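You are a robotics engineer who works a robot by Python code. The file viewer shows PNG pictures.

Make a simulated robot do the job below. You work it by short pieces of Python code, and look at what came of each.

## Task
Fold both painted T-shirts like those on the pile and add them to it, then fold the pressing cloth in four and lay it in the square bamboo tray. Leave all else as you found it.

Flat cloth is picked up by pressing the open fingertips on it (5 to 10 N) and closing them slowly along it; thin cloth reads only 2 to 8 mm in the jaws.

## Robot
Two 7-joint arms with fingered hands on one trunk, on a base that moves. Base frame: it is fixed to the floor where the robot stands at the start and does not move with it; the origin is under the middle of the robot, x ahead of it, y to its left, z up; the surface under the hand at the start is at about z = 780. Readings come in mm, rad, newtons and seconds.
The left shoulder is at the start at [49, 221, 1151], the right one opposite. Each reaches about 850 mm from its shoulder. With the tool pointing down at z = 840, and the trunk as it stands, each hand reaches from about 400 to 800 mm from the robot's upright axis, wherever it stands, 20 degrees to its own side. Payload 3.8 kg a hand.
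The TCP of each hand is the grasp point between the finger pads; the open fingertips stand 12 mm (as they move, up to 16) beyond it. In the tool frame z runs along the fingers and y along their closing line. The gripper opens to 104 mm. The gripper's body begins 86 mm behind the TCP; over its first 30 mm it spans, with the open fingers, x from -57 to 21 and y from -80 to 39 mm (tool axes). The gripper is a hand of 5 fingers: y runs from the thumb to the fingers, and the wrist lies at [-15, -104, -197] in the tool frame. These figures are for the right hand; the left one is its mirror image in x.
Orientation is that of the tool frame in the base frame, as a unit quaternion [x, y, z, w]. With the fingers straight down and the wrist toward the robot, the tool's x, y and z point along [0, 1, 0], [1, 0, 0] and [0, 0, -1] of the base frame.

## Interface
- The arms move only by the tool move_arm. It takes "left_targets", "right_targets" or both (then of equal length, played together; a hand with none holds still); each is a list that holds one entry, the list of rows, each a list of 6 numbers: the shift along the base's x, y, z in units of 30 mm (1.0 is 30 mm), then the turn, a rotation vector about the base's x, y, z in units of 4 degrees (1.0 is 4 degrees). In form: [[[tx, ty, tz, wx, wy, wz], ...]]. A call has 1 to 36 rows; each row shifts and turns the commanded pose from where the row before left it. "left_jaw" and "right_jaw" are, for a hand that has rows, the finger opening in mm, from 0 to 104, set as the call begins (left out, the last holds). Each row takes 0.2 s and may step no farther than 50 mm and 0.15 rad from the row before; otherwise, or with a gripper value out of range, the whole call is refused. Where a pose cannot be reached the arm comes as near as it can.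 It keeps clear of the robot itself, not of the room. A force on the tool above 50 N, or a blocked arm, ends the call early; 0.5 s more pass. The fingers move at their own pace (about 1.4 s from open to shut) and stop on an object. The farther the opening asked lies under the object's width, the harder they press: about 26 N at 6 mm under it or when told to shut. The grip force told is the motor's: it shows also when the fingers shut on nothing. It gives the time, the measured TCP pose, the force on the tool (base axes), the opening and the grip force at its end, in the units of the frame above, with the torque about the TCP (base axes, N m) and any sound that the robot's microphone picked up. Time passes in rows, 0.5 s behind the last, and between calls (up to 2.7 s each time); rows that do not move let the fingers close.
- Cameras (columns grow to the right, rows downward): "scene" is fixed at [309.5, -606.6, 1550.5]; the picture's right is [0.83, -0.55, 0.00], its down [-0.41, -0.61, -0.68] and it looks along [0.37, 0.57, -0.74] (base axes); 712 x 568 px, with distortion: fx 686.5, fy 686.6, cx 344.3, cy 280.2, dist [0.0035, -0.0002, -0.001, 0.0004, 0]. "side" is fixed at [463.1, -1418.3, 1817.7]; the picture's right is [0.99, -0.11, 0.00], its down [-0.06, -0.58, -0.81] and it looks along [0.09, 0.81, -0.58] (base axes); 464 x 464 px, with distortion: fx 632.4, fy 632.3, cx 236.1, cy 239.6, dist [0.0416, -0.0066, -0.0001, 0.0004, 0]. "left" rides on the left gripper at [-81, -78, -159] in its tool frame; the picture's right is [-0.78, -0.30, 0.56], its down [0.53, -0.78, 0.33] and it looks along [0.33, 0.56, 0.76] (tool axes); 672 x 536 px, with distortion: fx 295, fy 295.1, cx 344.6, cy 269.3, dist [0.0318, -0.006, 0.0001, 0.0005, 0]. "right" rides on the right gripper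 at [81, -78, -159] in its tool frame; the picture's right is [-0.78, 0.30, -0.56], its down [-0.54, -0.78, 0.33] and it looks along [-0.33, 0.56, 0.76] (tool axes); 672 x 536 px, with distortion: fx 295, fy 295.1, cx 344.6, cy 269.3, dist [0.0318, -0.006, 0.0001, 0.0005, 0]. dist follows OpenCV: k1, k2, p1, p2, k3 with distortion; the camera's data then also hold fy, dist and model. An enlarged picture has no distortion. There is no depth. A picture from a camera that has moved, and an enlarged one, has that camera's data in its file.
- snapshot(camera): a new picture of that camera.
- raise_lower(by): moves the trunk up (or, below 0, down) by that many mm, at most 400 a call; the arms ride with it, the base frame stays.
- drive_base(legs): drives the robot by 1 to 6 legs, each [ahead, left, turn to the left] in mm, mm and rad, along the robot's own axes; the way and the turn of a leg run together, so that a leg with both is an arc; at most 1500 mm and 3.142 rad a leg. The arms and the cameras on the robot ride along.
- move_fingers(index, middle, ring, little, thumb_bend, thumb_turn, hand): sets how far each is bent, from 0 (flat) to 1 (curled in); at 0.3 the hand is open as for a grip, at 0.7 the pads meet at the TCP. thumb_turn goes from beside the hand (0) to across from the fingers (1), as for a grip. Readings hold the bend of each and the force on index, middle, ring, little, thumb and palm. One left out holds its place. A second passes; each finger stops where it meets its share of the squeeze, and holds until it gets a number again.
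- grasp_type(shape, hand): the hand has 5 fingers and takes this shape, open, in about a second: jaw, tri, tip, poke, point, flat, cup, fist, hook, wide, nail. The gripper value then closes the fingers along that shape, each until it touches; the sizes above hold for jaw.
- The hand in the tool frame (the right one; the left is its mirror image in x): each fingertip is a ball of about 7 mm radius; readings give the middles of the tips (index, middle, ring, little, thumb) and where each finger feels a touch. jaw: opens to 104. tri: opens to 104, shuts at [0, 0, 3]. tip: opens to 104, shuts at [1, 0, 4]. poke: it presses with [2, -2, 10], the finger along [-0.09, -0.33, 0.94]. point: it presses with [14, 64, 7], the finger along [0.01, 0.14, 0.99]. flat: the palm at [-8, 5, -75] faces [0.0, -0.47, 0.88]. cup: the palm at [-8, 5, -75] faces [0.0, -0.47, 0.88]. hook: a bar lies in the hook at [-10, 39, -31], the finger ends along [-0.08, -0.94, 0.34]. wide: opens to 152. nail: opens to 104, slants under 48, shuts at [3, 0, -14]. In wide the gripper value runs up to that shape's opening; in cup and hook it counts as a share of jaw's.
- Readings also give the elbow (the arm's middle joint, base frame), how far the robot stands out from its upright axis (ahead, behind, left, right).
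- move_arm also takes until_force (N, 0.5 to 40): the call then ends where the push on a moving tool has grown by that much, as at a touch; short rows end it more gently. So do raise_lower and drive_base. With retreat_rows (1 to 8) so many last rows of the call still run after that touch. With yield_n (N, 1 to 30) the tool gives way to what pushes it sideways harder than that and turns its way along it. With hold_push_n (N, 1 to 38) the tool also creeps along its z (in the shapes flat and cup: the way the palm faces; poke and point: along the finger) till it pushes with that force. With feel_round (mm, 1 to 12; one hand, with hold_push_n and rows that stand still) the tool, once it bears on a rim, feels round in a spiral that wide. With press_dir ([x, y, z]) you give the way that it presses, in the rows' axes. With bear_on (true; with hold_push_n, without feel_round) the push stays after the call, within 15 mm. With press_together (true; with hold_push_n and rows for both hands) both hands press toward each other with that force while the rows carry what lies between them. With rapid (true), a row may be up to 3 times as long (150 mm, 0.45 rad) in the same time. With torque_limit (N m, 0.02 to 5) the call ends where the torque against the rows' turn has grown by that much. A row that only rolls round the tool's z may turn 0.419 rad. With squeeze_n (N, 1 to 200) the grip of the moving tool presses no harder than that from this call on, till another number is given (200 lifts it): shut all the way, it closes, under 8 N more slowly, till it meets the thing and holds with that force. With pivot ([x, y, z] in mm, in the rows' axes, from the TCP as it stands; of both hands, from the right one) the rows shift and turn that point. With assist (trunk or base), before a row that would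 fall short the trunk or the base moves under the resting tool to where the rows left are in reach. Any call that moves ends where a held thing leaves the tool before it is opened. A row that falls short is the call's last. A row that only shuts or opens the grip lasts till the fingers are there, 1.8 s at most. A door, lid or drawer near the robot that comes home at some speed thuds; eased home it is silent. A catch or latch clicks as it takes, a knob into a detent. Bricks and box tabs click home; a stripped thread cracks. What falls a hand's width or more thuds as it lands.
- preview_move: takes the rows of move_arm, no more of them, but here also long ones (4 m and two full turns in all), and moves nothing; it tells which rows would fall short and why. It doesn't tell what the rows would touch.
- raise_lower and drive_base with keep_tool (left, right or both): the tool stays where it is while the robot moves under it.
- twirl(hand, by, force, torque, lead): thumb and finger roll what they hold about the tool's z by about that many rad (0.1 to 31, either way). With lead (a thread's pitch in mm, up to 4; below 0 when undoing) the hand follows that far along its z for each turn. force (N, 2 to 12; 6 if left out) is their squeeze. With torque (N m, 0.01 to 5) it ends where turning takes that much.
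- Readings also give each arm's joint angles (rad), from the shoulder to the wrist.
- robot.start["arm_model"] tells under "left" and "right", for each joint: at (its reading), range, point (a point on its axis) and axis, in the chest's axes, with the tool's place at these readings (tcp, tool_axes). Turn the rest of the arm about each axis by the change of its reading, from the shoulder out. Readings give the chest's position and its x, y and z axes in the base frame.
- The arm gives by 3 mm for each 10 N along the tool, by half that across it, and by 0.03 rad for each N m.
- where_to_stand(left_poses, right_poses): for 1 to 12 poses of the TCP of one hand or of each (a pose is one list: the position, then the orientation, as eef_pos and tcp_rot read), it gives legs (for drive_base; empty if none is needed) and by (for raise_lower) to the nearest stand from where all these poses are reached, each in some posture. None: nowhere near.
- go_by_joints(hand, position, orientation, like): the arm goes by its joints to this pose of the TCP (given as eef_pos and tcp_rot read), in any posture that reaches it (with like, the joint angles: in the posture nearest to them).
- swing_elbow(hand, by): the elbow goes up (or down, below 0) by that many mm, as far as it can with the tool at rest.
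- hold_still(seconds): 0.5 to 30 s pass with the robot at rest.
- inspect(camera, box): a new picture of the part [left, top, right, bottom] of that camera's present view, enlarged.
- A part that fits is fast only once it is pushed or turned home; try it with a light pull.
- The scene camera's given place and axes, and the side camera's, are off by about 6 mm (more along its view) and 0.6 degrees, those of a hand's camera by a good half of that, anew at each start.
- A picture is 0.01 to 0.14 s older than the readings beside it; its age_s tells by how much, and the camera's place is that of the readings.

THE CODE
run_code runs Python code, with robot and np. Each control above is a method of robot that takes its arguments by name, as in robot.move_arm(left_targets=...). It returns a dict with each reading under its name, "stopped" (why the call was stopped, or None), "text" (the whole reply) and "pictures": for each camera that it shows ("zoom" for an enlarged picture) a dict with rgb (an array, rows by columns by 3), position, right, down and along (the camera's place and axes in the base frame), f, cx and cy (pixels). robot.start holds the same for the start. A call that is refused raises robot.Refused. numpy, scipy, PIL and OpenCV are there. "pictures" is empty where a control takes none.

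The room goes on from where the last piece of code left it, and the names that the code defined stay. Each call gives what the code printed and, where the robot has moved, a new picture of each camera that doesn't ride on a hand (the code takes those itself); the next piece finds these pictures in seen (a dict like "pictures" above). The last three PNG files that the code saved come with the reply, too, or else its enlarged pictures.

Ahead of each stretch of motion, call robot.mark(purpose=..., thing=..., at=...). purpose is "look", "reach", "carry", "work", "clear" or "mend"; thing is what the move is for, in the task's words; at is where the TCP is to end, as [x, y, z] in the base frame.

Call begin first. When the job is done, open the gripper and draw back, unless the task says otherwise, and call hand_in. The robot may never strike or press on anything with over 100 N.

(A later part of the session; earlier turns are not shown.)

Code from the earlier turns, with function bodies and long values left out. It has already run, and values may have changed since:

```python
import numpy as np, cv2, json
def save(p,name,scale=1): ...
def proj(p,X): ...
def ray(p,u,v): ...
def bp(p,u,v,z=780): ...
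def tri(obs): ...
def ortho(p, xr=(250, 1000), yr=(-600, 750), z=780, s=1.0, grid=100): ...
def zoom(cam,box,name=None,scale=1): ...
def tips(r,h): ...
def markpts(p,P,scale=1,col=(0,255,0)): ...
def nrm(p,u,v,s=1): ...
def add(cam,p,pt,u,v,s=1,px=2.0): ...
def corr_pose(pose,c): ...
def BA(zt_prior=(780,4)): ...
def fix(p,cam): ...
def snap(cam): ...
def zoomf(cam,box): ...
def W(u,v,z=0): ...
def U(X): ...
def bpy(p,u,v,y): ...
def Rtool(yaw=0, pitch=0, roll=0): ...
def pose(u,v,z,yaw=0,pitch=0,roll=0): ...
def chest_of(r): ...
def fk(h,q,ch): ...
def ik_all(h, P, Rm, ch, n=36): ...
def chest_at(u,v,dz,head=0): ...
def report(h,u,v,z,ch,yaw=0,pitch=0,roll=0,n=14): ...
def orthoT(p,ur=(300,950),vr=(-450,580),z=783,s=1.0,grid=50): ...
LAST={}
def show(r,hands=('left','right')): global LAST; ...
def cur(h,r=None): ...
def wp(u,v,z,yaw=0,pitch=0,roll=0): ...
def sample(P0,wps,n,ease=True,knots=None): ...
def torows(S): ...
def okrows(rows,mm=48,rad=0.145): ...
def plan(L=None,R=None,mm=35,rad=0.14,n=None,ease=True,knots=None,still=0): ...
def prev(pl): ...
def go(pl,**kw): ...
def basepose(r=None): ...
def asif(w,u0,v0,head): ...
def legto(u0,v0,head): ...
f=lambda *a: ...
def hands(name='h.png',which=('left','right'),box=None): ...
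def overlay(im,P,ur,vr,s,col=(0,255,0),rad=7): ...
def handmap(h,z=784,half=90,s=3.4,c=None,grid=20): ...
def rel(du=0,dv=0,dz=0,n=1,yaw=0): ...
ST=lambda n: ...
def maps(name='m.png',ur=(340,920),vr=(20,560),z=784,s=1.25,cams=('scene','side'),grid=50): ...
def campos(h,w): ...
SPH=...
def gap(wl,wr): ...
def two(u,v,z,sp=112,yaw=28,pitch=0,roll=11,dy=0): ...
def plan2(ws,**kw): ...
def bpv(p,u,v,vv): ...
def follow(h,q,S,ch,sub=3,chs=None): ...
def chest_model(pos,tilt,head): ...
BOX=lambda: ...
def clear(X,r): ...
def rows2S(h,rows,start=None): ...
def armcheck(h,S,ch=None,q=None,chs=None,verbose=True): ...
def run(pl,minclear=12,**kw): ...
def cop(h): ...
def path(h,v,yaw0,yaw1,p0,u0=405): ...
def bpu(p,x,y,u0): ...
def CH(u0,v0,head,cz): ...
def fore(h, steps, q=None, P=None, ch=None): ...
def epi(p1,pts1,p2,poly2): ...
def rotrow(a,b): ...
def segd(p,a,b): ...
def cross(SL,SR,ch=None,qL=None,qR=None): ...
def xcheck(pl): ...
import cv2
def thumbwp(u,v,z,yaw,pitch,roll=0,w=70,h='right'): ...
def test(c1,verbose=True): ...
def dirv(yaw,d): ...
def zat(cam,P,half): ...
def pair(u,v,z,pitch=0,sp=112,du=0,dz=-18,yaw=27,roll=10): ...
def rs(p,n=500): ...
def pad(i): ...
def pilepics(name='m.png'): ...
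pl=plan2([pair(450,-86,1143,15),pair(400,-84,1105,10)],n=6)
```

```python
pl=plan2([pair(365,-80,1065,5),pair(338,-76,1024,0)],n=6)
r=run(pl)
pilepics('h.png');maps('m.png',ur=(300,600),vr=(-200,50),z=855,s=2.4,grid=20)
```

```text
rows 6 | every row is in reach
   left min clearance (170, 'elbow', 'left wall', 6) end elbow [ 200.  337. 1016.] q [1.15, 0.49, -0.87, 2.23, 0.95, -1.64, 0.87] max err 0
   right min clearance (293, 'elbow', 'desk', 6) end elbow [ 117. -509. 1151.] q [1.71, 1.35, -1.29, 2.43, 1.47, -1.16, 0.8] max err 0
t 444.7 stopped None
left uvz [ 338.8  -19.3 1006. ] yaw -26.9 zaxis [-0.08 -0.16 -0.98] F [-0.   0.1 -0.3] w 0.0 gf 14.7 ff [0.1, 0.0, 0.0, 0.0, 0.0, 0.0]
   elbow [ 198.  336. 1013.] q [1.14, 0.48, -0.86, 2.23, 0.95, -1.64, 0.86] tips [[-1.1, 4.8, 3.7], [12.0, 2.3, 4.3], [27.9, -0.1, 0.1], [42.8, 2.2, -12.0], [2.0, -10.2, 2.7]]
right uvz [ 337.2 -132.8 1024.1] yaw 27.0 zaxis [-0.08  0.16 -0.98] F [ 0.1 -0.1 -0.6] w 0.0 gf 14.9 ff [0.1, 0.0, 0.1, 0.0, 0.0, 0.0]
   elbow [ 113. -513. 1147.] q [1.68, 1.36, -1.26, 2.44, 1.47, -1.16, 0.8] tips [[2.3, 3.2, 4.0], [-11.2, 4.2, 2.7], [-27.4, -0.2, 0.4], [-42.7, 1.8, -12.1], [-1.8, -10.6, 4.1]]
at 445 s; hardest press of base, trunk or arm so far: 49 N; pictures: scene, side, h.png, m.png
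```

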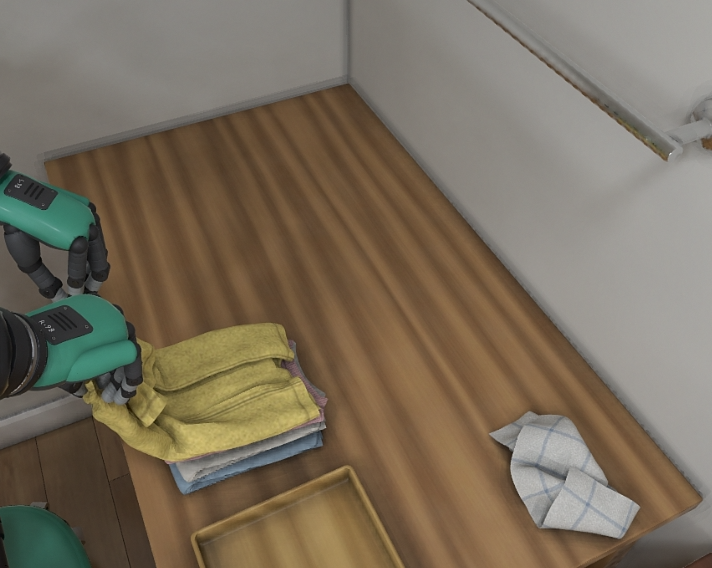

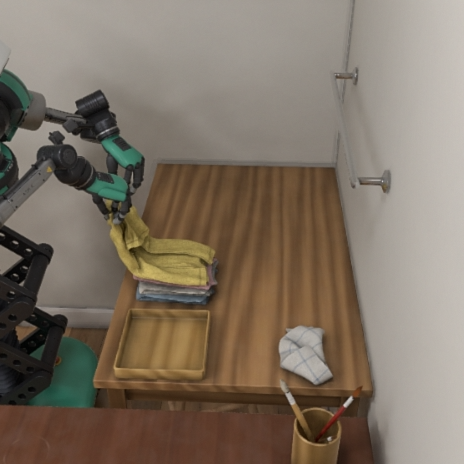

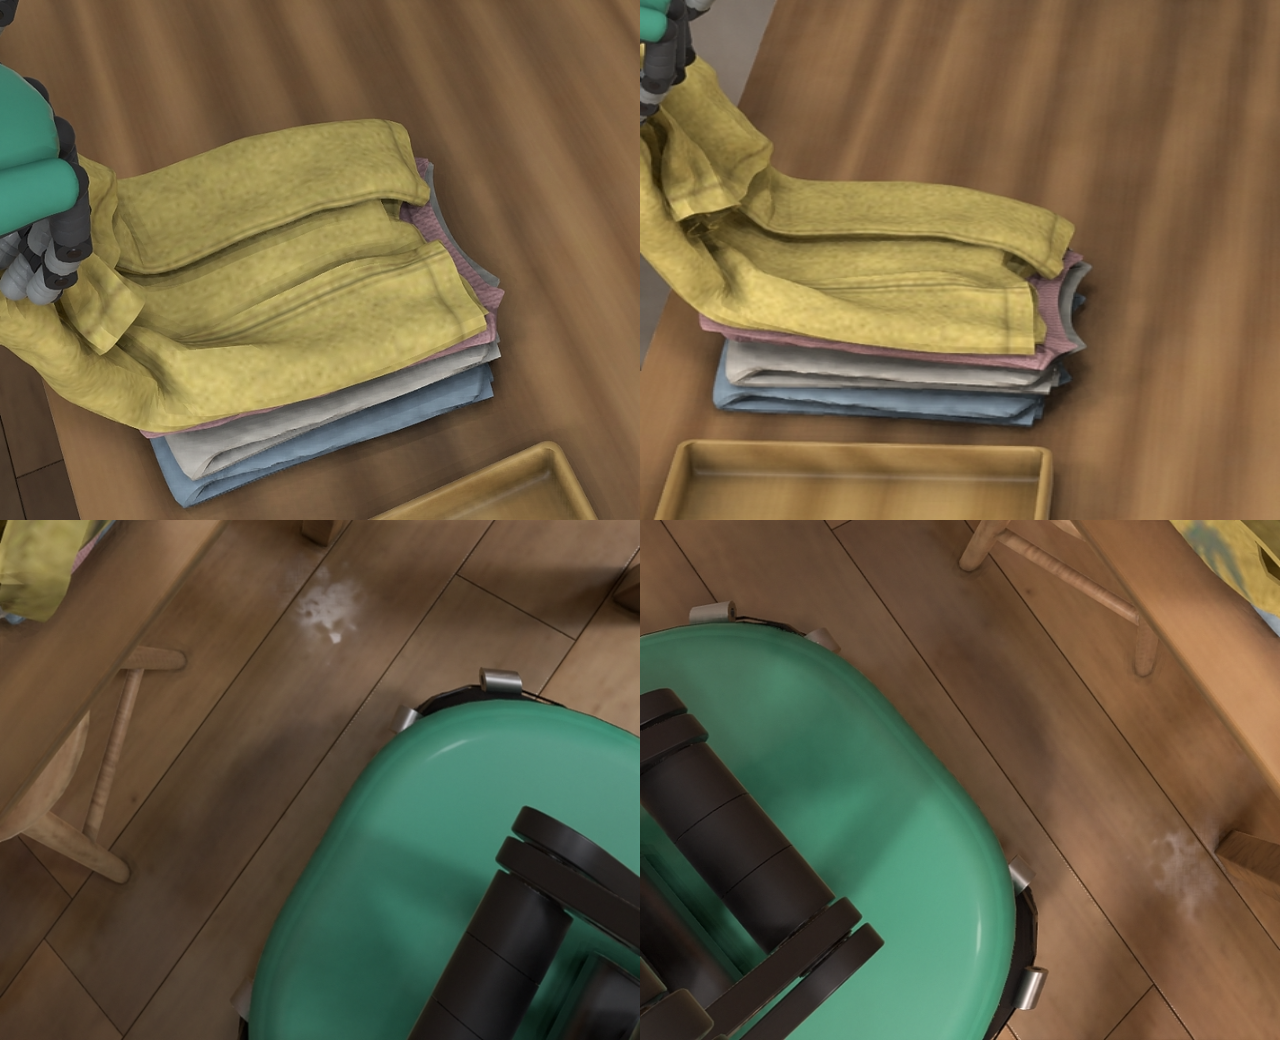

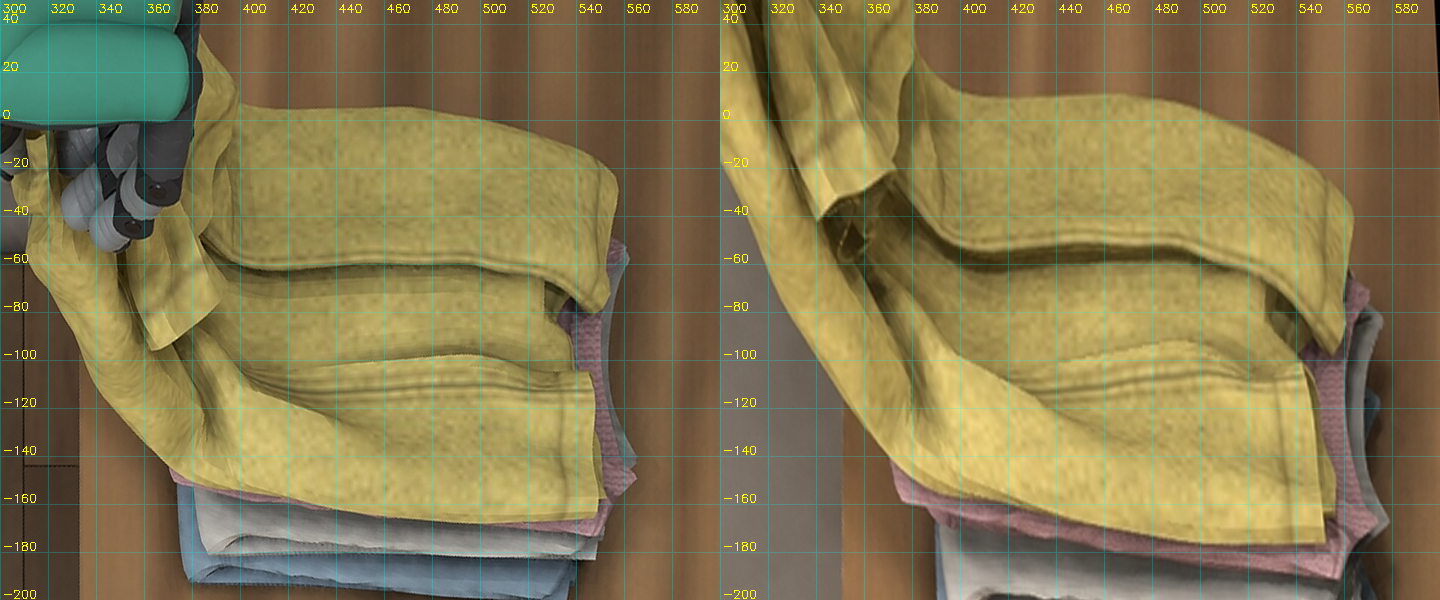

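```python
robot.mark(purpose='work',thing='yellow T-shirt, halving on the pile',at=list(W(530,-18,885)))
pl=plan2([pair(390,-75,1020,-2),pair(450,-74,996,-6,du=-6,dz=-15),pair(500,-74,955,-10,du=-12,dz=-10),pair(525,-74,915,-13,du=-16,dz=-5)],mm=25)
xcheck(pl);r=run(pl)
def pilepics(name='m.png'):
    a=zoomf('scene',[110,270,380,500]);b=zoomf('side',[120,200,260,320]);c=snap('left');d=snap('right')
    f=lambda p:cv2.resize(p['rgb'],(640,520))
    save(np.vstack([np.hstack([f(a),f(b)]),np.hstack([f(c),f(d)])]),name)
pilepics('h.png')
```

```text
cross [43, 41, 39, 36, 32, 28, 23, 19, 15, 11, 8, 5, 3]
rows 13 | every row is in reach
   left min clearance (172, 'elbow', 'left wall', 1) end elbow [ 238.  260. 1034.] q [1.27, 0.21, -0.97, 1.3, 0.99, -1.44, 0.39] max err 0
   right min clearance (214, 'wrist', 'pile', 13) end elbow [ 241. -410. 1115.] q [1.57, 0.8, -1.42, 1.51, 1.47, -1.16, 0.38] max err 0
t 448.1 stopped None
left uvz [508.4 -17.5 909.6] yaw -27.4 zaxis [-0.27 -0.05 -0.96] F [-0.1 -0.5  0.2] w 0.0 gf 15.1 ff [0.1, 0.1, 0.0, 0.1, 0.0, 0.0]
   elbow [ 238.  260. 1032.] q [1.27, 0.21, -0.97, 1.31, 0.99, -1.44, 0.39] tips [[-1.1, 4.8, 3.7], [12.0, 2.3, 4.3], [27.9, -0.1, 0.1], [42.8, 2.2, -12.0], [2.0, -10.2, 2.7]]
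right uvz [ 524.  -130.8  914. ] yaw 27.3 zaxis [-0.28  0.05 -0.96] F [-0.4  0.5 -0.2] w 0.0 gf 14.8 ff [0.0, 0.0, 0.0, 0.1, 0.1, 0.0]
   elbow [ 241. -410. 1119.] q [1.59, 0.8, -1.45, 1.51, 1.49, -1.15, 0.38] tips [[2.3, 3.2, 4.0], [-11.2, 4.2, 2.7], [-27.4, -0.2, 0.4], [-42.7, 1.8, -12.1], [-1.8, -10.6, 4.1]]
at 448 s; hardest press of base, trunk or arm so far: 49 N; pictures: scene, side, h.png
```

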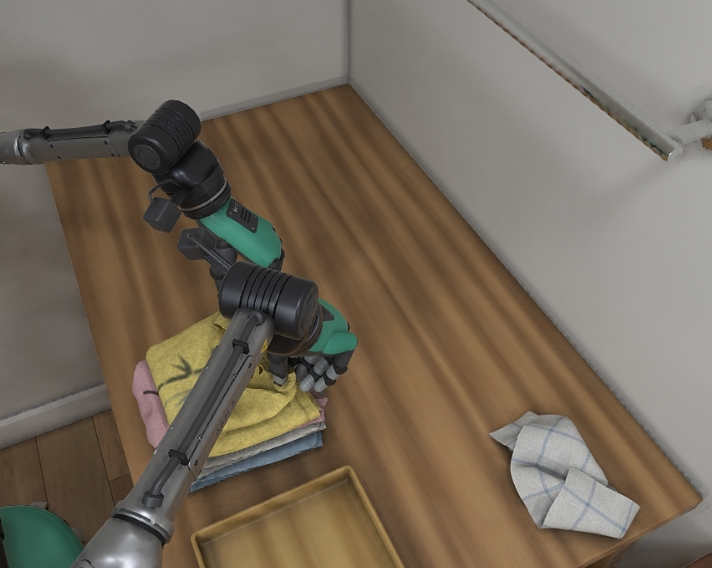

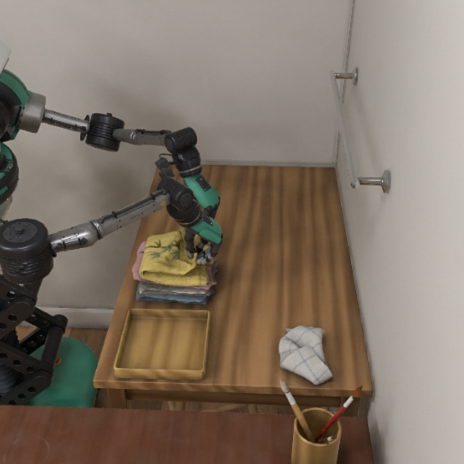

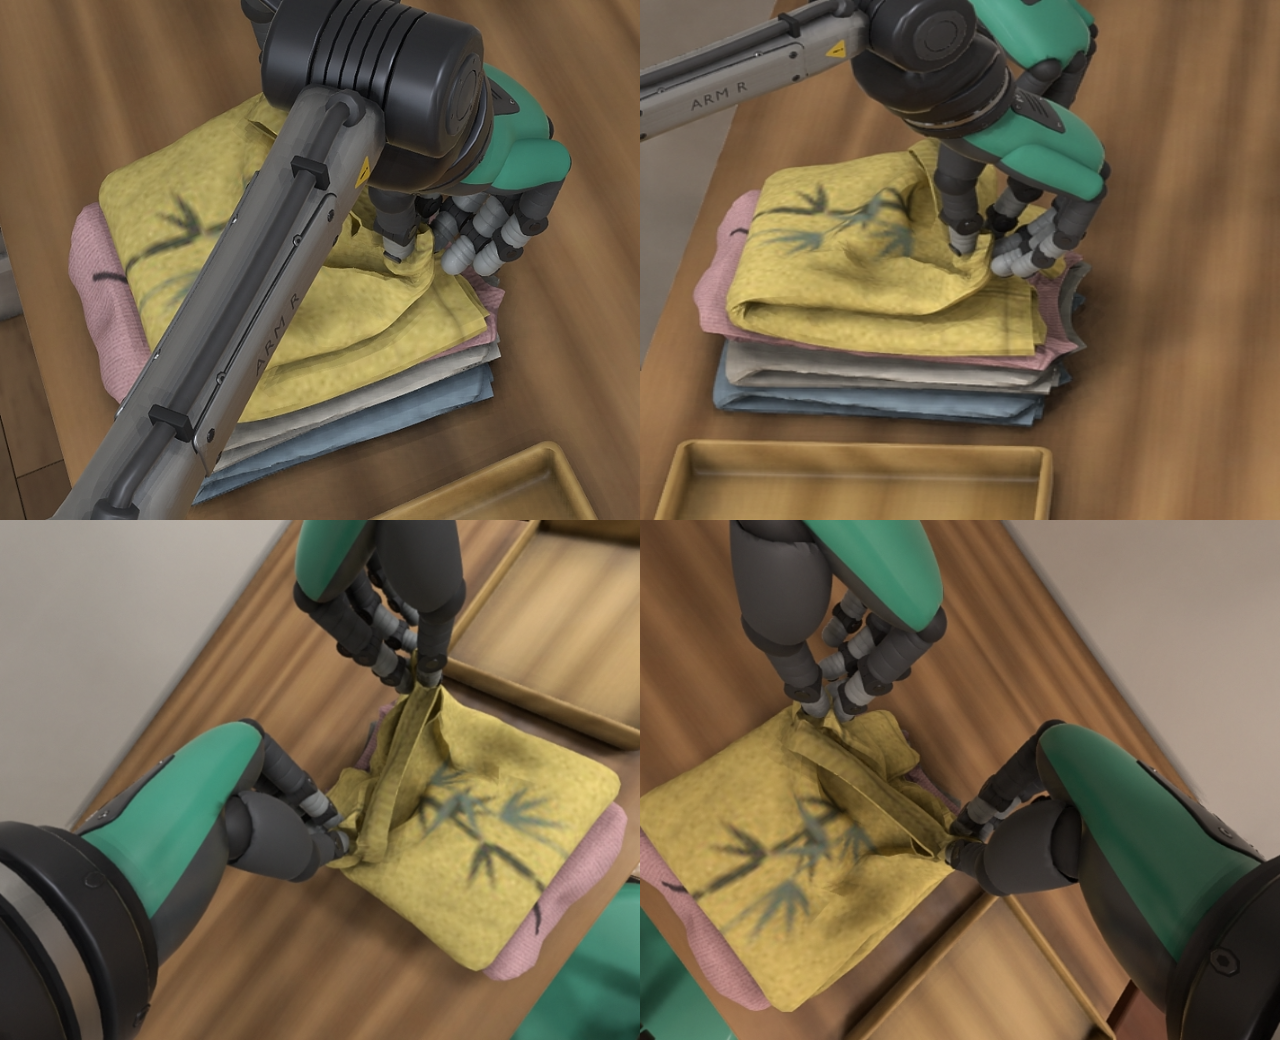

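```python
maps('m.png',ur=(340,600),vr=(-190,40),z=872,s=2.0,grid=20,cams=('side','left','right'))
print(gap(cur('left'),cur('right')),SPH)
for sp,roll,pit in[(112,10,-13),(120,14,-13),(124,16,-13),(124,16,-20),(128,20,-20)]:
    print(sp,roll,pit,gap(*pair(535,-74,890,pit,sp=sp,du=-14,dz=0,roll=roll)))
```

```text
(np.float64(6.0), (np.int64(0), np.int64(0))) [((87, -88, -173), 26), ((13, 28, -88), 13), ((11, 37, -45), 11), ((6, 23, 4), 8), ((-15, -104, -197), 48), ((-12, -60, -150), 42), ((5, -10, -110), 20)]
112 10 -13 (np.float64(3.0), (np.int64(0), np.int64(0)))
120 14 -13 (np.float64(33.0), (np.int64(0), np.int64(0)))
124 16 -13 (np.float64(48.0), (np.int64(0), np.int64(0)))
124 16 -20 (np.float64(25.0), (np.int64(0), np.int64(0)))
128 20 -20 (np.float64(52.0), (np.int64(0), np.int64(0)))
at 448 s; hardest press of base, trunk or arm so far: 49 N; pictures: m.png
```

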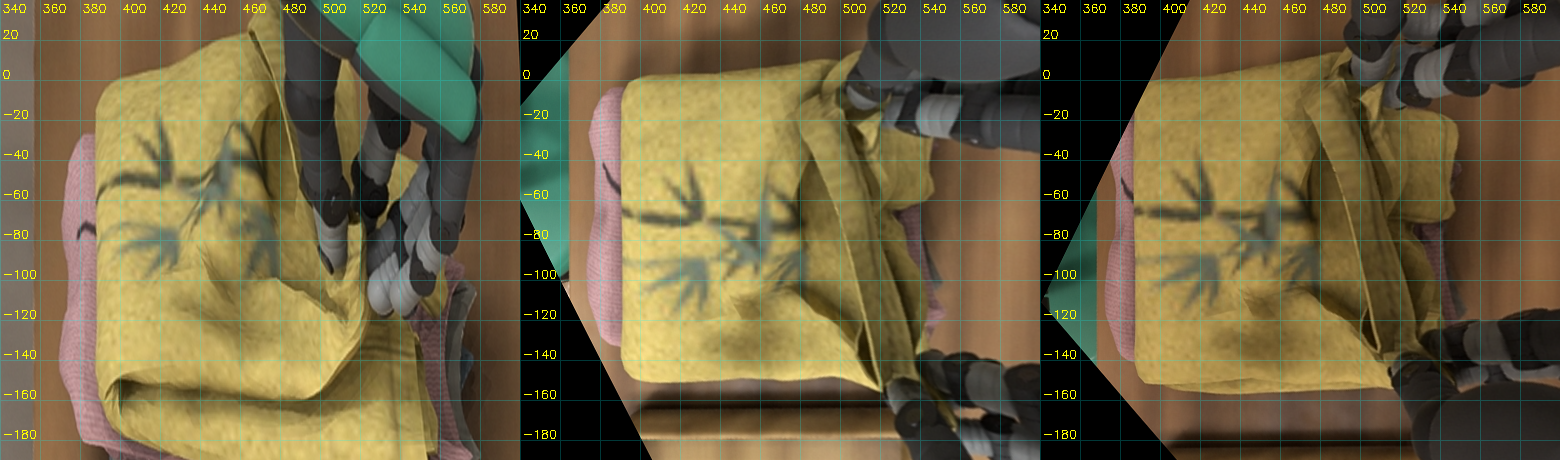

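```python
pl=plan2([pair(538,-74,900,-14,sp=118,du=-15,dz=-2,roll=14),pair(547,-74,880,-15,sp=122,du=-14,dz=2,roll=17)],n=4)
if xcheck(pl)>5:
    r=run(pl)
    pilepics('h.png');maps('m.png',ur=(360,600),vr=(-190,40),z=868,s=2.1,grid=20,cams=('side','left','right'))
```

```text
cross [15, 28, 39, 45]
rows 4 | every row is in reach
   left min clearance (183, 'wrist', 'pile', 4) end elbow [ 241.  243. 1032.] q [1.27, 0.15, -0.92, 1.07, 1.07, -1.37, 0.28] max err 0
   right min clearance (179, 'wrist', 'pile', 4) end elbow [ 250. -393. 1100.] q [1.51, 0.73, -1.42, 1.29, 1.61, -1.11, 0.24] max err 0
t 449.5 stopped None
left uvz [533.5 -13.4 882.1] yaw -27.0 zaxis [-0.36 -0.15 -0.92] F [ 0.7 -0.6 -0.1] w 0.0 gf 14.5 ff [0.0, 0.1, 0.0, 0.0, 0.1, 0.1]
   elbow [ 241.  240. 1034.] q [1.26, 0.14, -0.92, 1.07, 1.07, -1.37, 0.28] tips [[-1.1, 4.8, 3.7], [12.0, 2.3, 4.3], [27.9, -0.1, 0.1], [42.8, 2.2, -12.0], [2.0, -10.2, 2.7]]
right uvz [ 549.9 -135.5  880.8] yaw 26.7 zaxis [-0.35  0.15 -0.93] F [-0.2  1.  -0.6] w 0.0 gf 15.0 ff [0.1, 0.0, 0.0, 0.0, 0.0, 0.1]
   elbow [ 250. -396. 1099.] q [1.51, 0.73, -1.41, 1.29, 1.6, -1.11, 0.25] tips [[2.3, 3.2, 4.0], [-11.2, 4.2, 2.7], [-27.4, -0.2, 0.4], [-42.7, 1.8, -12.1], [-1.8, -10.6, 4.1]]
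at 451 s; hardest press of base, trunk or arm so far: 49 N; pictures: scene, side, h.png, m.png
```

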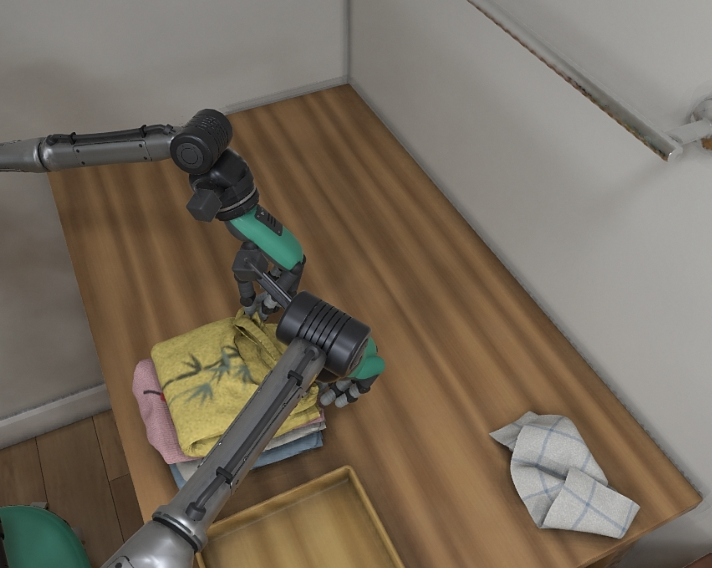

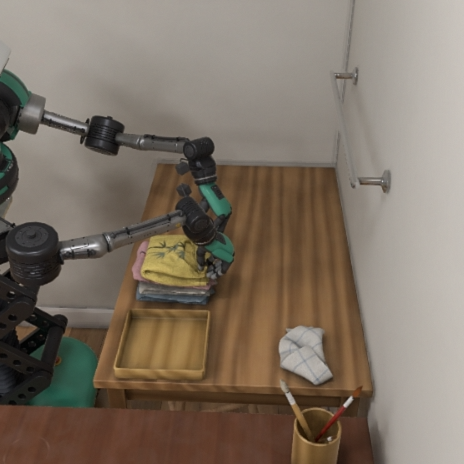

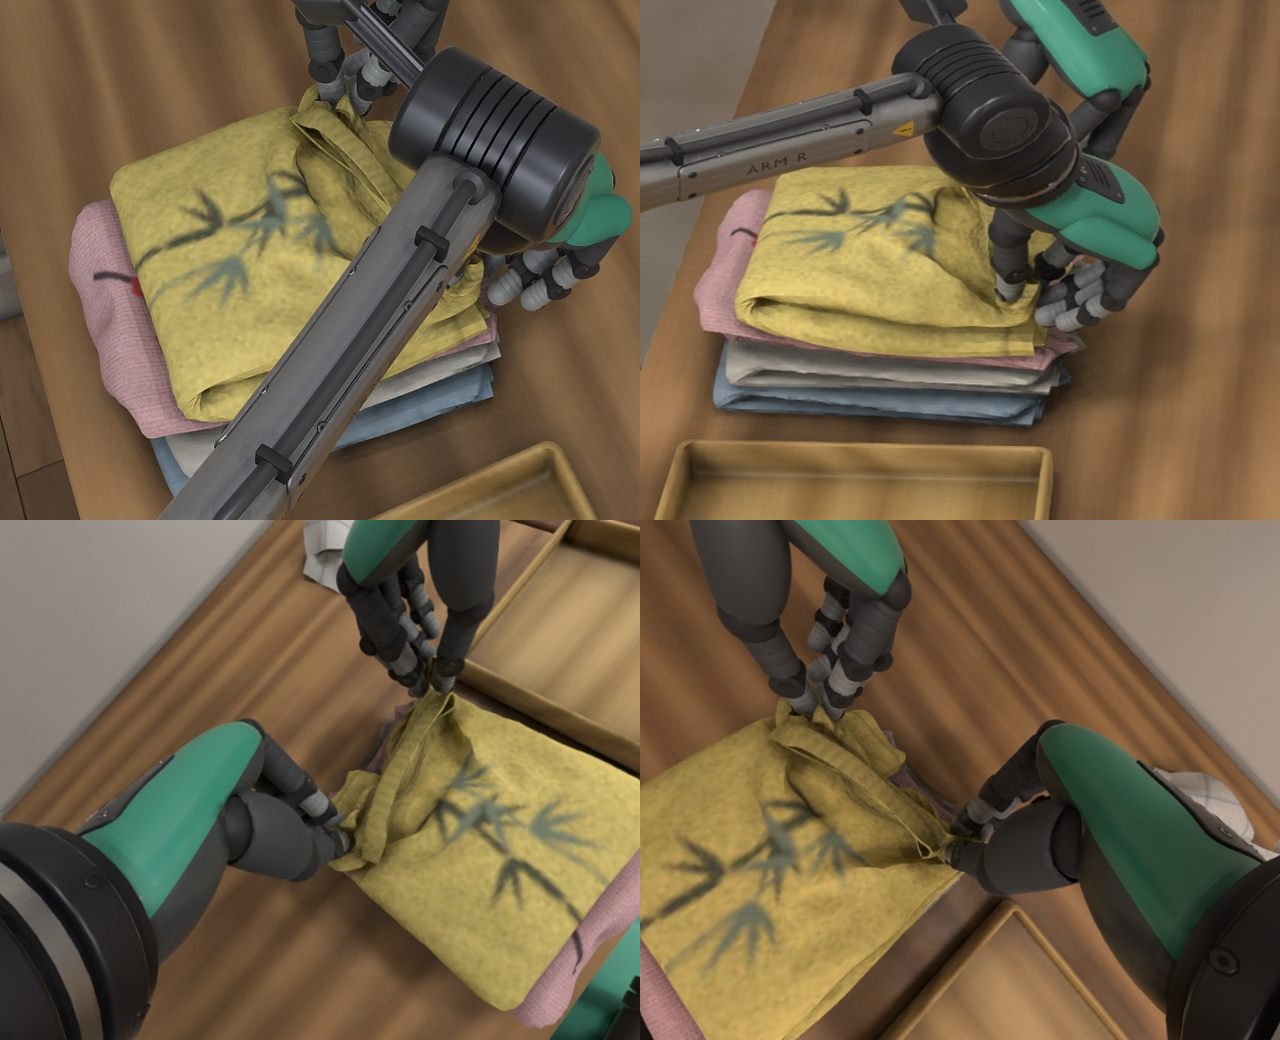

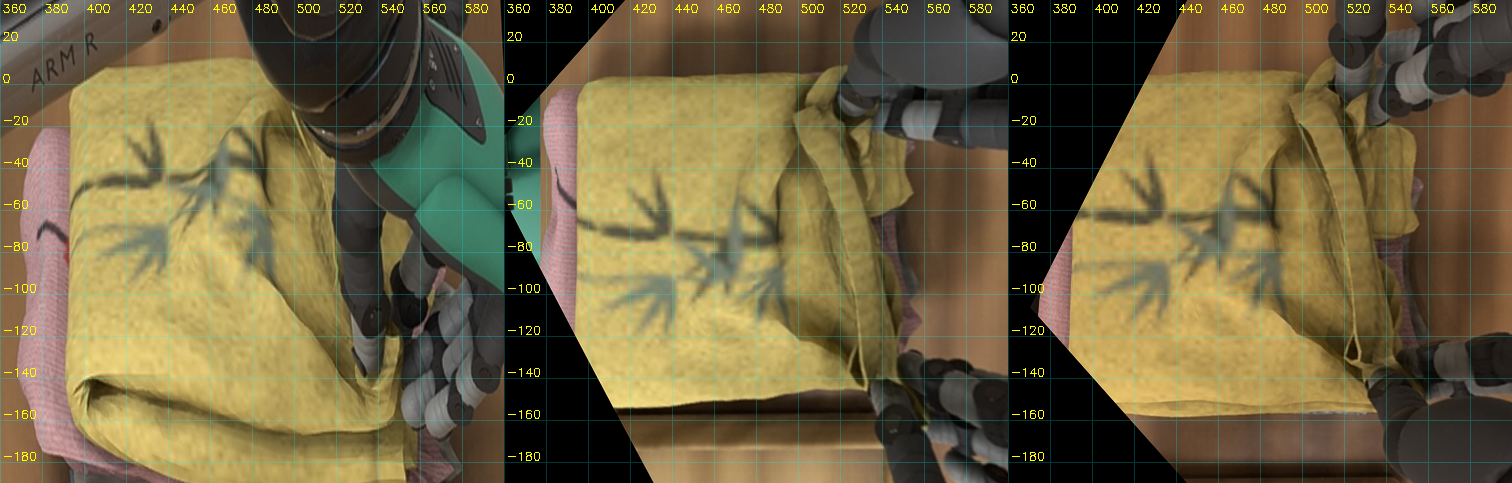

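```python
robot.mark(purpose='clear',thing='yellow T-shirt',at=list(W(545,-5,915)))
L=ST(2)+rel(8,0,3,1)+rel(8,4,30,2);R=ST(2)+rel(8,0,3,1)+rel(8,-4,30,2)
r=robot.move_arm(left_targets=[L],right_targets=[R],left_jaw=34,right_jaw=34);show(r)
pilepics('h.png');maps('m.png',ur=(360,600),vr=(-190,40),z=868,s=2.1,grid=20,cams=('side','left','right'))
```

```text
t 453.4 stopped None
left uvz [549.1  -9.6 914.7] yaw -27.0 zaxis [-0.36 -0.15 -0.92] F [-0.1  0.2  0.3] w 35.5 gf 0.1 ff [0.1, 0.0, 0.0, 0.1, 0.0, 0.1]
   elbow [ 251.  233. 1057.] q [1.35, 0.1, -0.89, 0.96, 1.09, -1.41, 0.24] tips [[-6.3, 23.7, 4.3], [10.8, 24.4, 4.3], [26.3, 24.7, 1.5], [42.2, 26.0, -11.8], [0.5, -25.2, 2.4]]
right uvz [ 563.6 -139.7  914.1] yaw 26.7 zaxis [-0.35  0.15 -0.92] F [-0.3  0.2  0.1] w 35.6 gf 0.0 ff [0.1, 0.1, 0.0, 0.1, 0.0, 0.0]
   elbow [ 259. -384. 1115.] q [1.57, 0.69, -1.41, 1.21, 1.64, -1.18, 0.21] tips [[6.1, 25.1, 4.0], [-10.4, 24.2, 3.4], [-28.5, 24.3, 0.0], [-42.9, 26.2, -11.1], [-0.2, -25.1, 3.2]]
at 454 s; hardest press of base, trunk or arm so far: 49 N; pictures: scene, side, h.png, m.png
```

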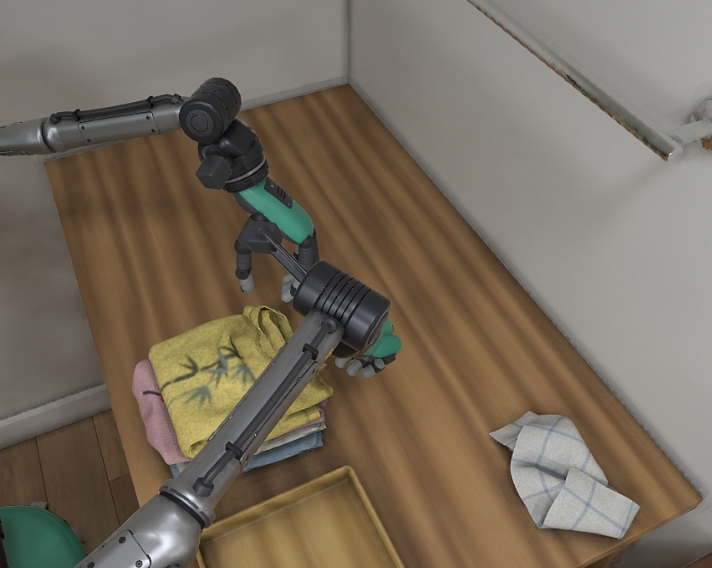

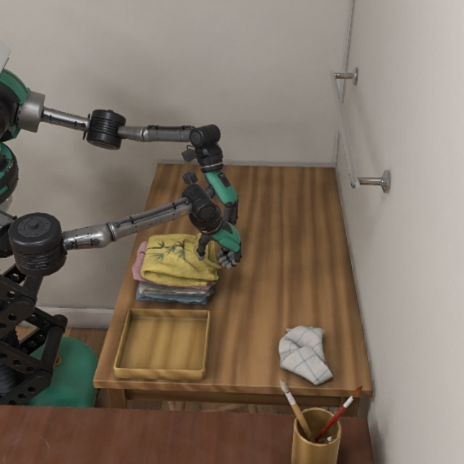

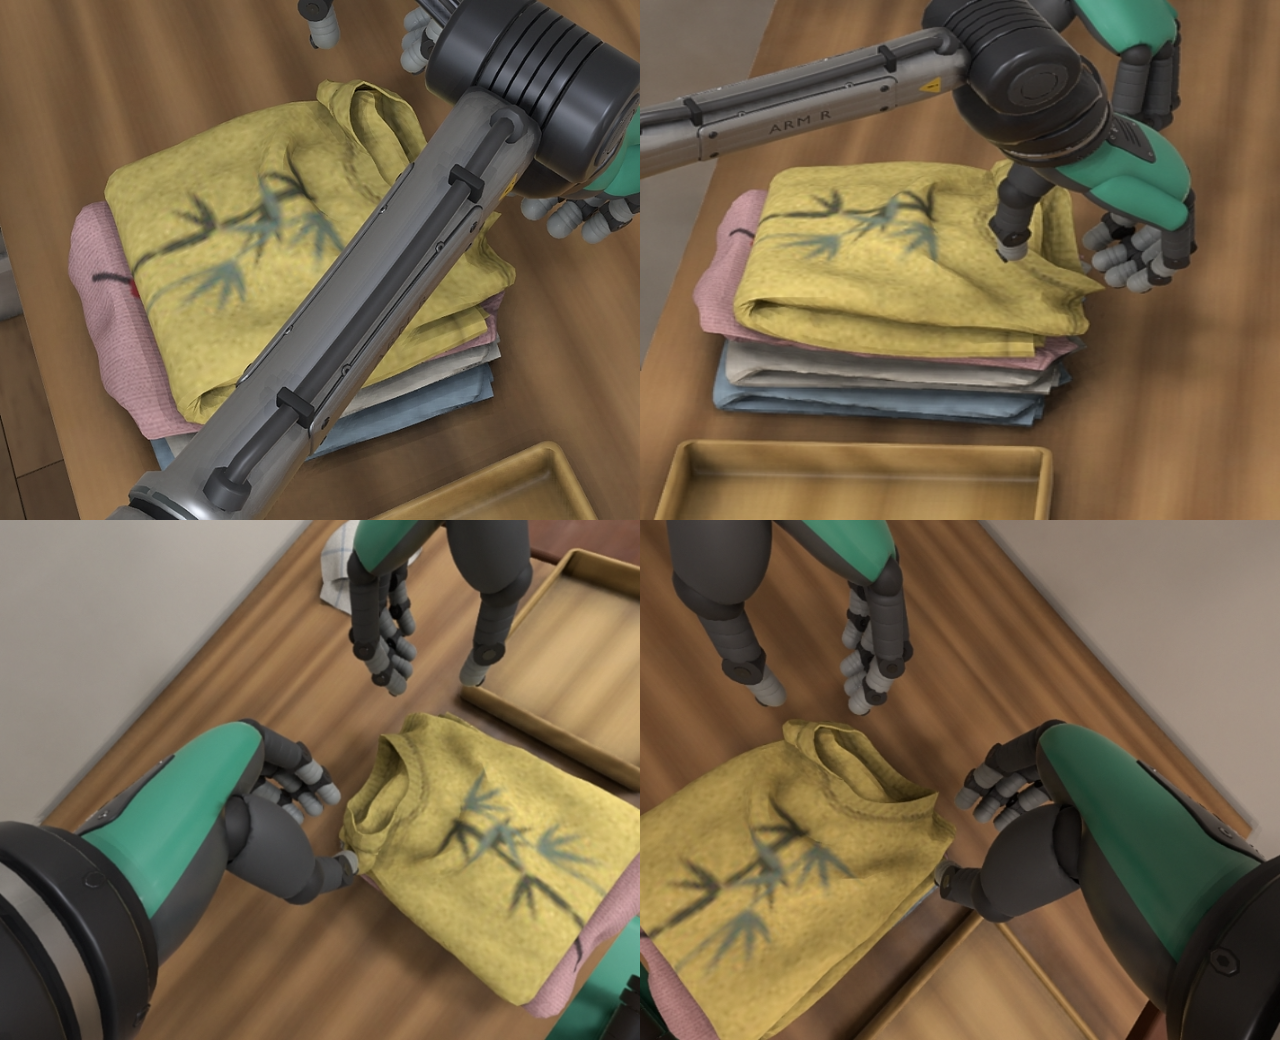

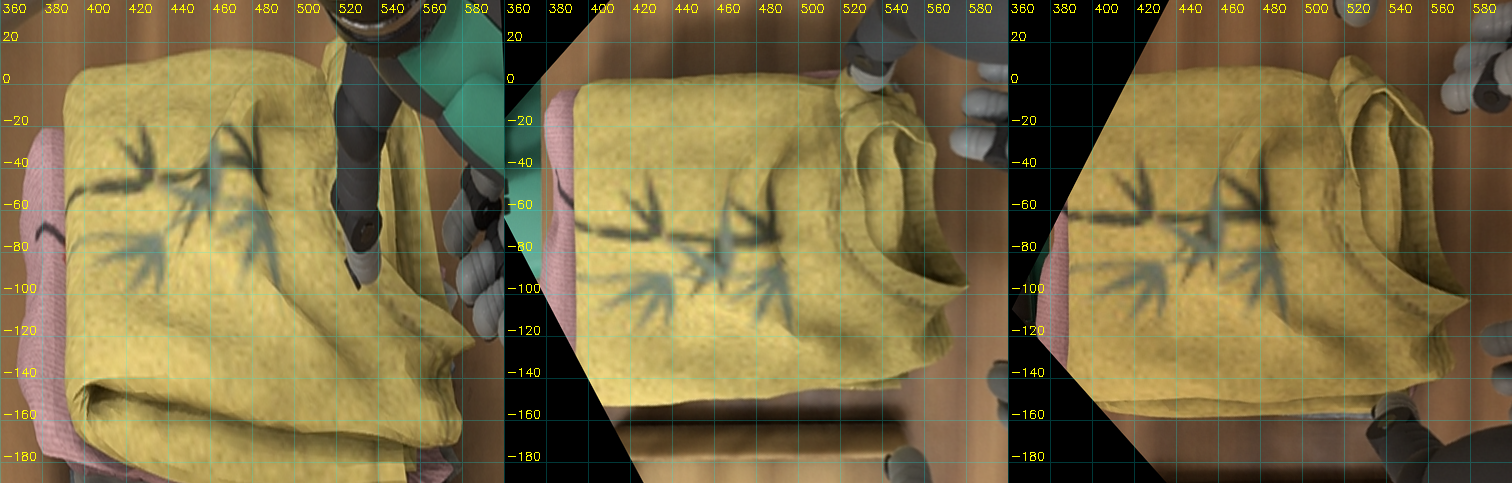

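```python
a=zoomf('scene',[475,395,655,550]);b=zoomf('side',[265,315,345,395])
save(np.hstack([a['rgb'],cv2.resize(b['rgb'],(a['rgb'].shape[0],a['rgb'].shape[0]))]),'h.png')
maps('m.png',ur=(690,920),vr=(-430,-200),z=790,s=3,grid=20)
```

```text
at 454 s; hardest press of base, trunk or arm so far: 49 N; pictures: h.png, m.png
```

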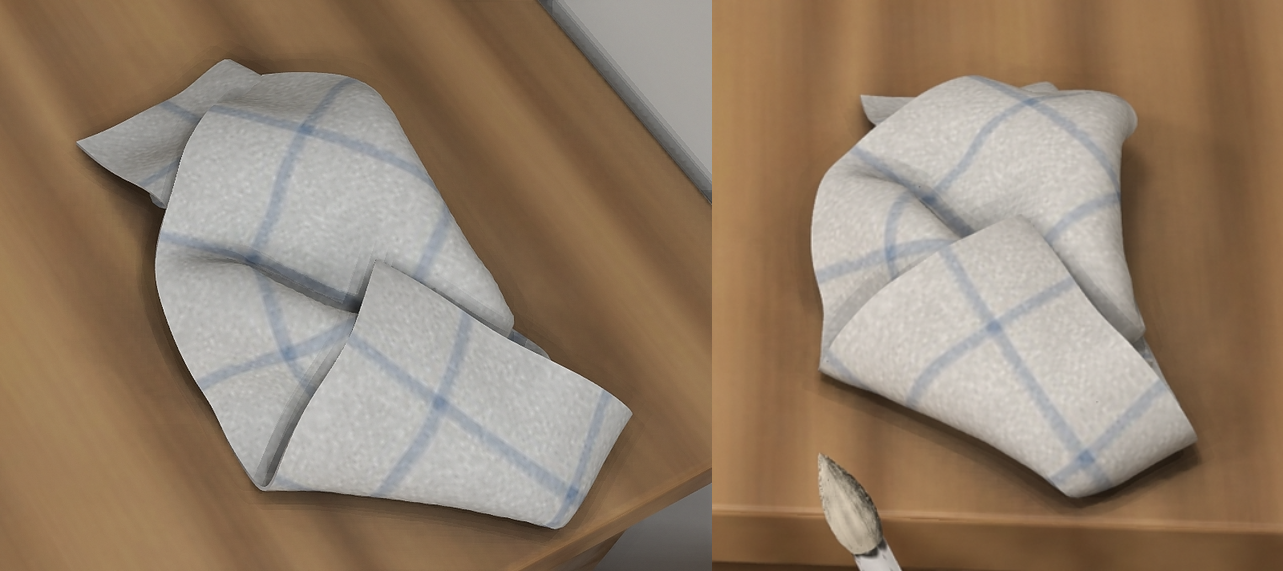

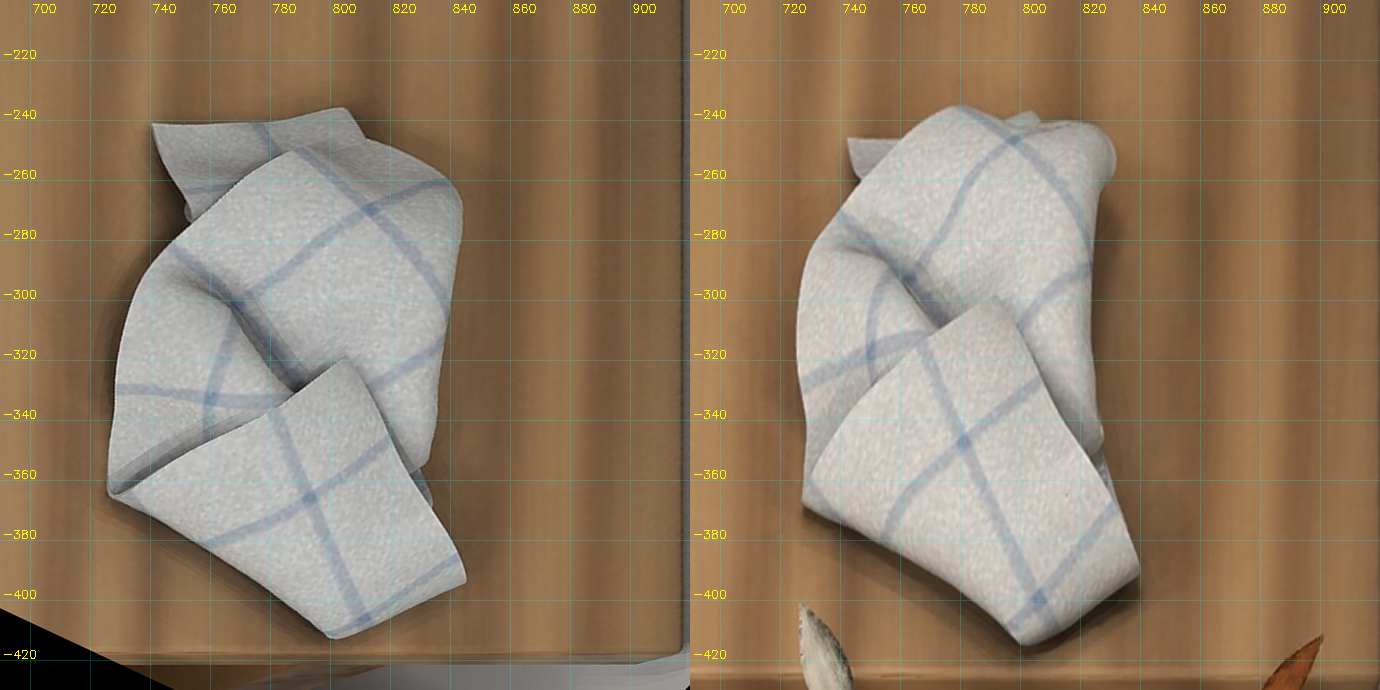

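```python
print(BOX());print([k for k in LAST.keys()]);print({k:LAST[k] for k in LAST if 'stand' in k or 'out' in k or 'base' in k or 'extent' in k})
cA=U(tri([(a,77,143),(b,(861-712)*464/571,95*464/571)])[0]) if isinstance(tri([(a,77,143),(b,(861-712)*464/571,95*464/571)]),tuple) else U(tri([(a,77,143),(b,(861-712)*464/571,95*464/571)]))
print(cA, tri([(a,77,143),(b,(861-712)*464/571,95*464/571)]))
for pa_,pb_ in[((374,259),(1018,214)),((440,402),(995,326)),((305,130),(1030,101)),((255,262),(922,197)),((348,335),(950,245)),((465,320),(1072,280)),((570,497),(1085,460)),((212,110),(968,77)),((162,238),(858,152)),((200,390),(818,275)),((290,352),(892,253))]:
    t=tri([(a,*pa_),(b,(pb_[0]-712)*464/571,pb_[1]*464/571)]);X=t[0] if isinstance(t,tuple) else t;print(pa_,U(X).round(),t[1] if isinstance(t,tuple) else '')
```

```text
[('table', (327, 921, -416, 550, 781)), ('tray', (368, 566, -412, -213, 816)), ('pile', (358, 576, -168, 12, 858)), ('desk', (-200, 927, -1100, -445, 790)), ('cup', (720, 900, -580, -440, 960))]
['stopped', 'text', 'clock', 'left_eef_pos', 'left_tcp_rot', 'left_ft_force', 'left_wrist_torque', 'left_grip_width', 'left_grip_force', 'left_shape', 'left_bend', 'left_finger forces', 'left_fingertips', 'left_joint angles', 'left_elbow', 'right_eef_pos', 'right_tcp_rot', 'right_ft_force', 'right_wrist_torque', 'right_grip_width', 'right_grip_force', 'right_shape', 'right_bend', 'right_finger forces', 'right_fingertips', 'right_joint angles', 'right_elbow', "left joints allow a turn about the tool's z of", "right joints allow a turn about the tool's z of", 'trunk travel left (down, up)', 'robot x, y, heading', 'stands out', 'chest position', 'chest axes', 'hardest press of base, trunk or arm so far', 'stops so far', 'pictures']
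{"left joints allow a turn about the tool's z of": [0.698, -1.222], "right joints allow a turn about the tool's z of": [1.745, -0.873], 'stands out': [691.0, 375.0, 320.0, 454.0], 'hardest press of base, trunk or arm so far': '49 N'}
[ 743.33190054 -239.23548155  783.7       ] (array([ 699.2, -347.7,  783.7]), array([0.2, 0.2]))
(374, 259) [ 788. -327.  819.] [0.7 0.7]
(440, 402) [ 779. -373.  817.] [0.3 0.3]
(305, 130) [ 794. -283.  825.] [0.3 0.3]
(255, 262) [ 760. -309.  807.] [0.7 0.7]
(348, 335) [ 766. -344.  821.] [0.4 0.4]
(465, 320) [ 803. -355.  819.] [0.4 0.4]
(570, 497) [ 805. -409.  799.] [0.2 0.2]
(212, 110) [ 776. -260.  813.] [0.8 0.8]
(162, 238) [ 740. -288.  805.] [0.1 0.1]
(200, 390) [ 727. -332.  794.] [0.5 0.5]
(290, 352) [ 749. -340.  813.] [0.5 0.5]
at 454 s; hardest press of base, trunk or arm so far: 49 N; pictures: none, as the robot has not moved
```

```python
PILE_TOP=885
def fingerwp(u,v,z,yaw,pitch,roll=0,off=(11,24.5,4.2)):
    R=Rtool(yaw,pitch,roll);return (W(u,v,z)-R.apply(off),R)
o=(-15,-12,-6)
Lw=[fingerwp(535,-14,915,-22,-14,-14),fingerwp(502,-14,905,*o),fingerwp(496,-14,887,*o)]
Rw=[wp(585,-200,935,25,-5,10),wp(610,-245,930,22,3,2),wp(615,-248,915,20,5,0)]
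pl=plan(L=Lw,R=Rw,n=7,knots=[0,0.45,0.8,1])
if xcheck(pl)>15:
    robot.mark(purpose='reach',thing='collar of the yellow T-shirt',at=list(Lw[-1][0]))
    r=run(pl,right_jaw=28);print(U(tips(LAST,'left')).round())
    a=zoomf('scene',[190,270,340,390]);b=zoomf('side',[160,215,230,285]);c=zoomf('left',[290,200,520,400])
    save(np.hstack([cv2.resize(p['rgb'],(560,460)) for p in(a,b,c)]),'h.png')
```

```text
cross [61, 73, 90, 100, 105, 104, 102]
rows 7 | every row is in reach
   left min clearance (170, 'wrist', 'pile', 7) end elbow [ 225.  279. 1015.] q [1.2, 0.28, -1.03, 1.57, 0.82, -1.52, 0.73] max err 0
   right min clearance (196, 'wrist', 'pile', 1) end elbow [ 209. -446. 1114.] q [1.54, 0.96, -1.43, 1.43, 1.3, -0.83, 0.26] max err 0
t 456.3 stopped None
left uvz [471.6 -16.5 898.7] yaw -15.0 zaxis [-0.23 -0.05 -0.97] F [ 0.5 -0.5 -0.4] w 35.5 gf 0.0 ff [0.1, 0.1, 0.1, 0.1, 0.1, 0.1]
   elbow [ 227.  282. 1020.] q [1.21, 0.29, -1.04, 1.57, 0.84, -1.51, 0.74] tips [[-6.3, 23.7, 4.3], [10.8, 24.4, 4.3], [26.3, 24.7, 1.5], [42.2, 26.0, -11.8], [0.5, -25.2, 2.4]]
right uvz [ 615.3 -246.8  914.2] yaw 20.1 zaxis [ 0.08  0.03 -1.  ] F [-0.   0.3  0. ] w 27.2 gf 0.1 ff [0.0, 0.0, 0.1, 0.1, 0.0, 0.0]
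   elbow [ 208. -447. 1115.] q [1.53, 0.96, -1.43, 1.43, 1.3, -0.83, 0.26] tips [[5.8, 21.1, 4.2], [-11.0, 21.6, 4.0], [-26.9, 21.1, 0.2], [-43.5, 23.7, -11.2], [-0.1, -22.3, 3.3]]
[[491. -29. 890.]
 [496. -12. 888.]
 [501.   3. 889.]
 [509.  18. 900.]
 [447. -10. 902.]]
at 456 s; hardest press of base, trunk or arm so far: 49 N; pictures: scene, side, h.png
```

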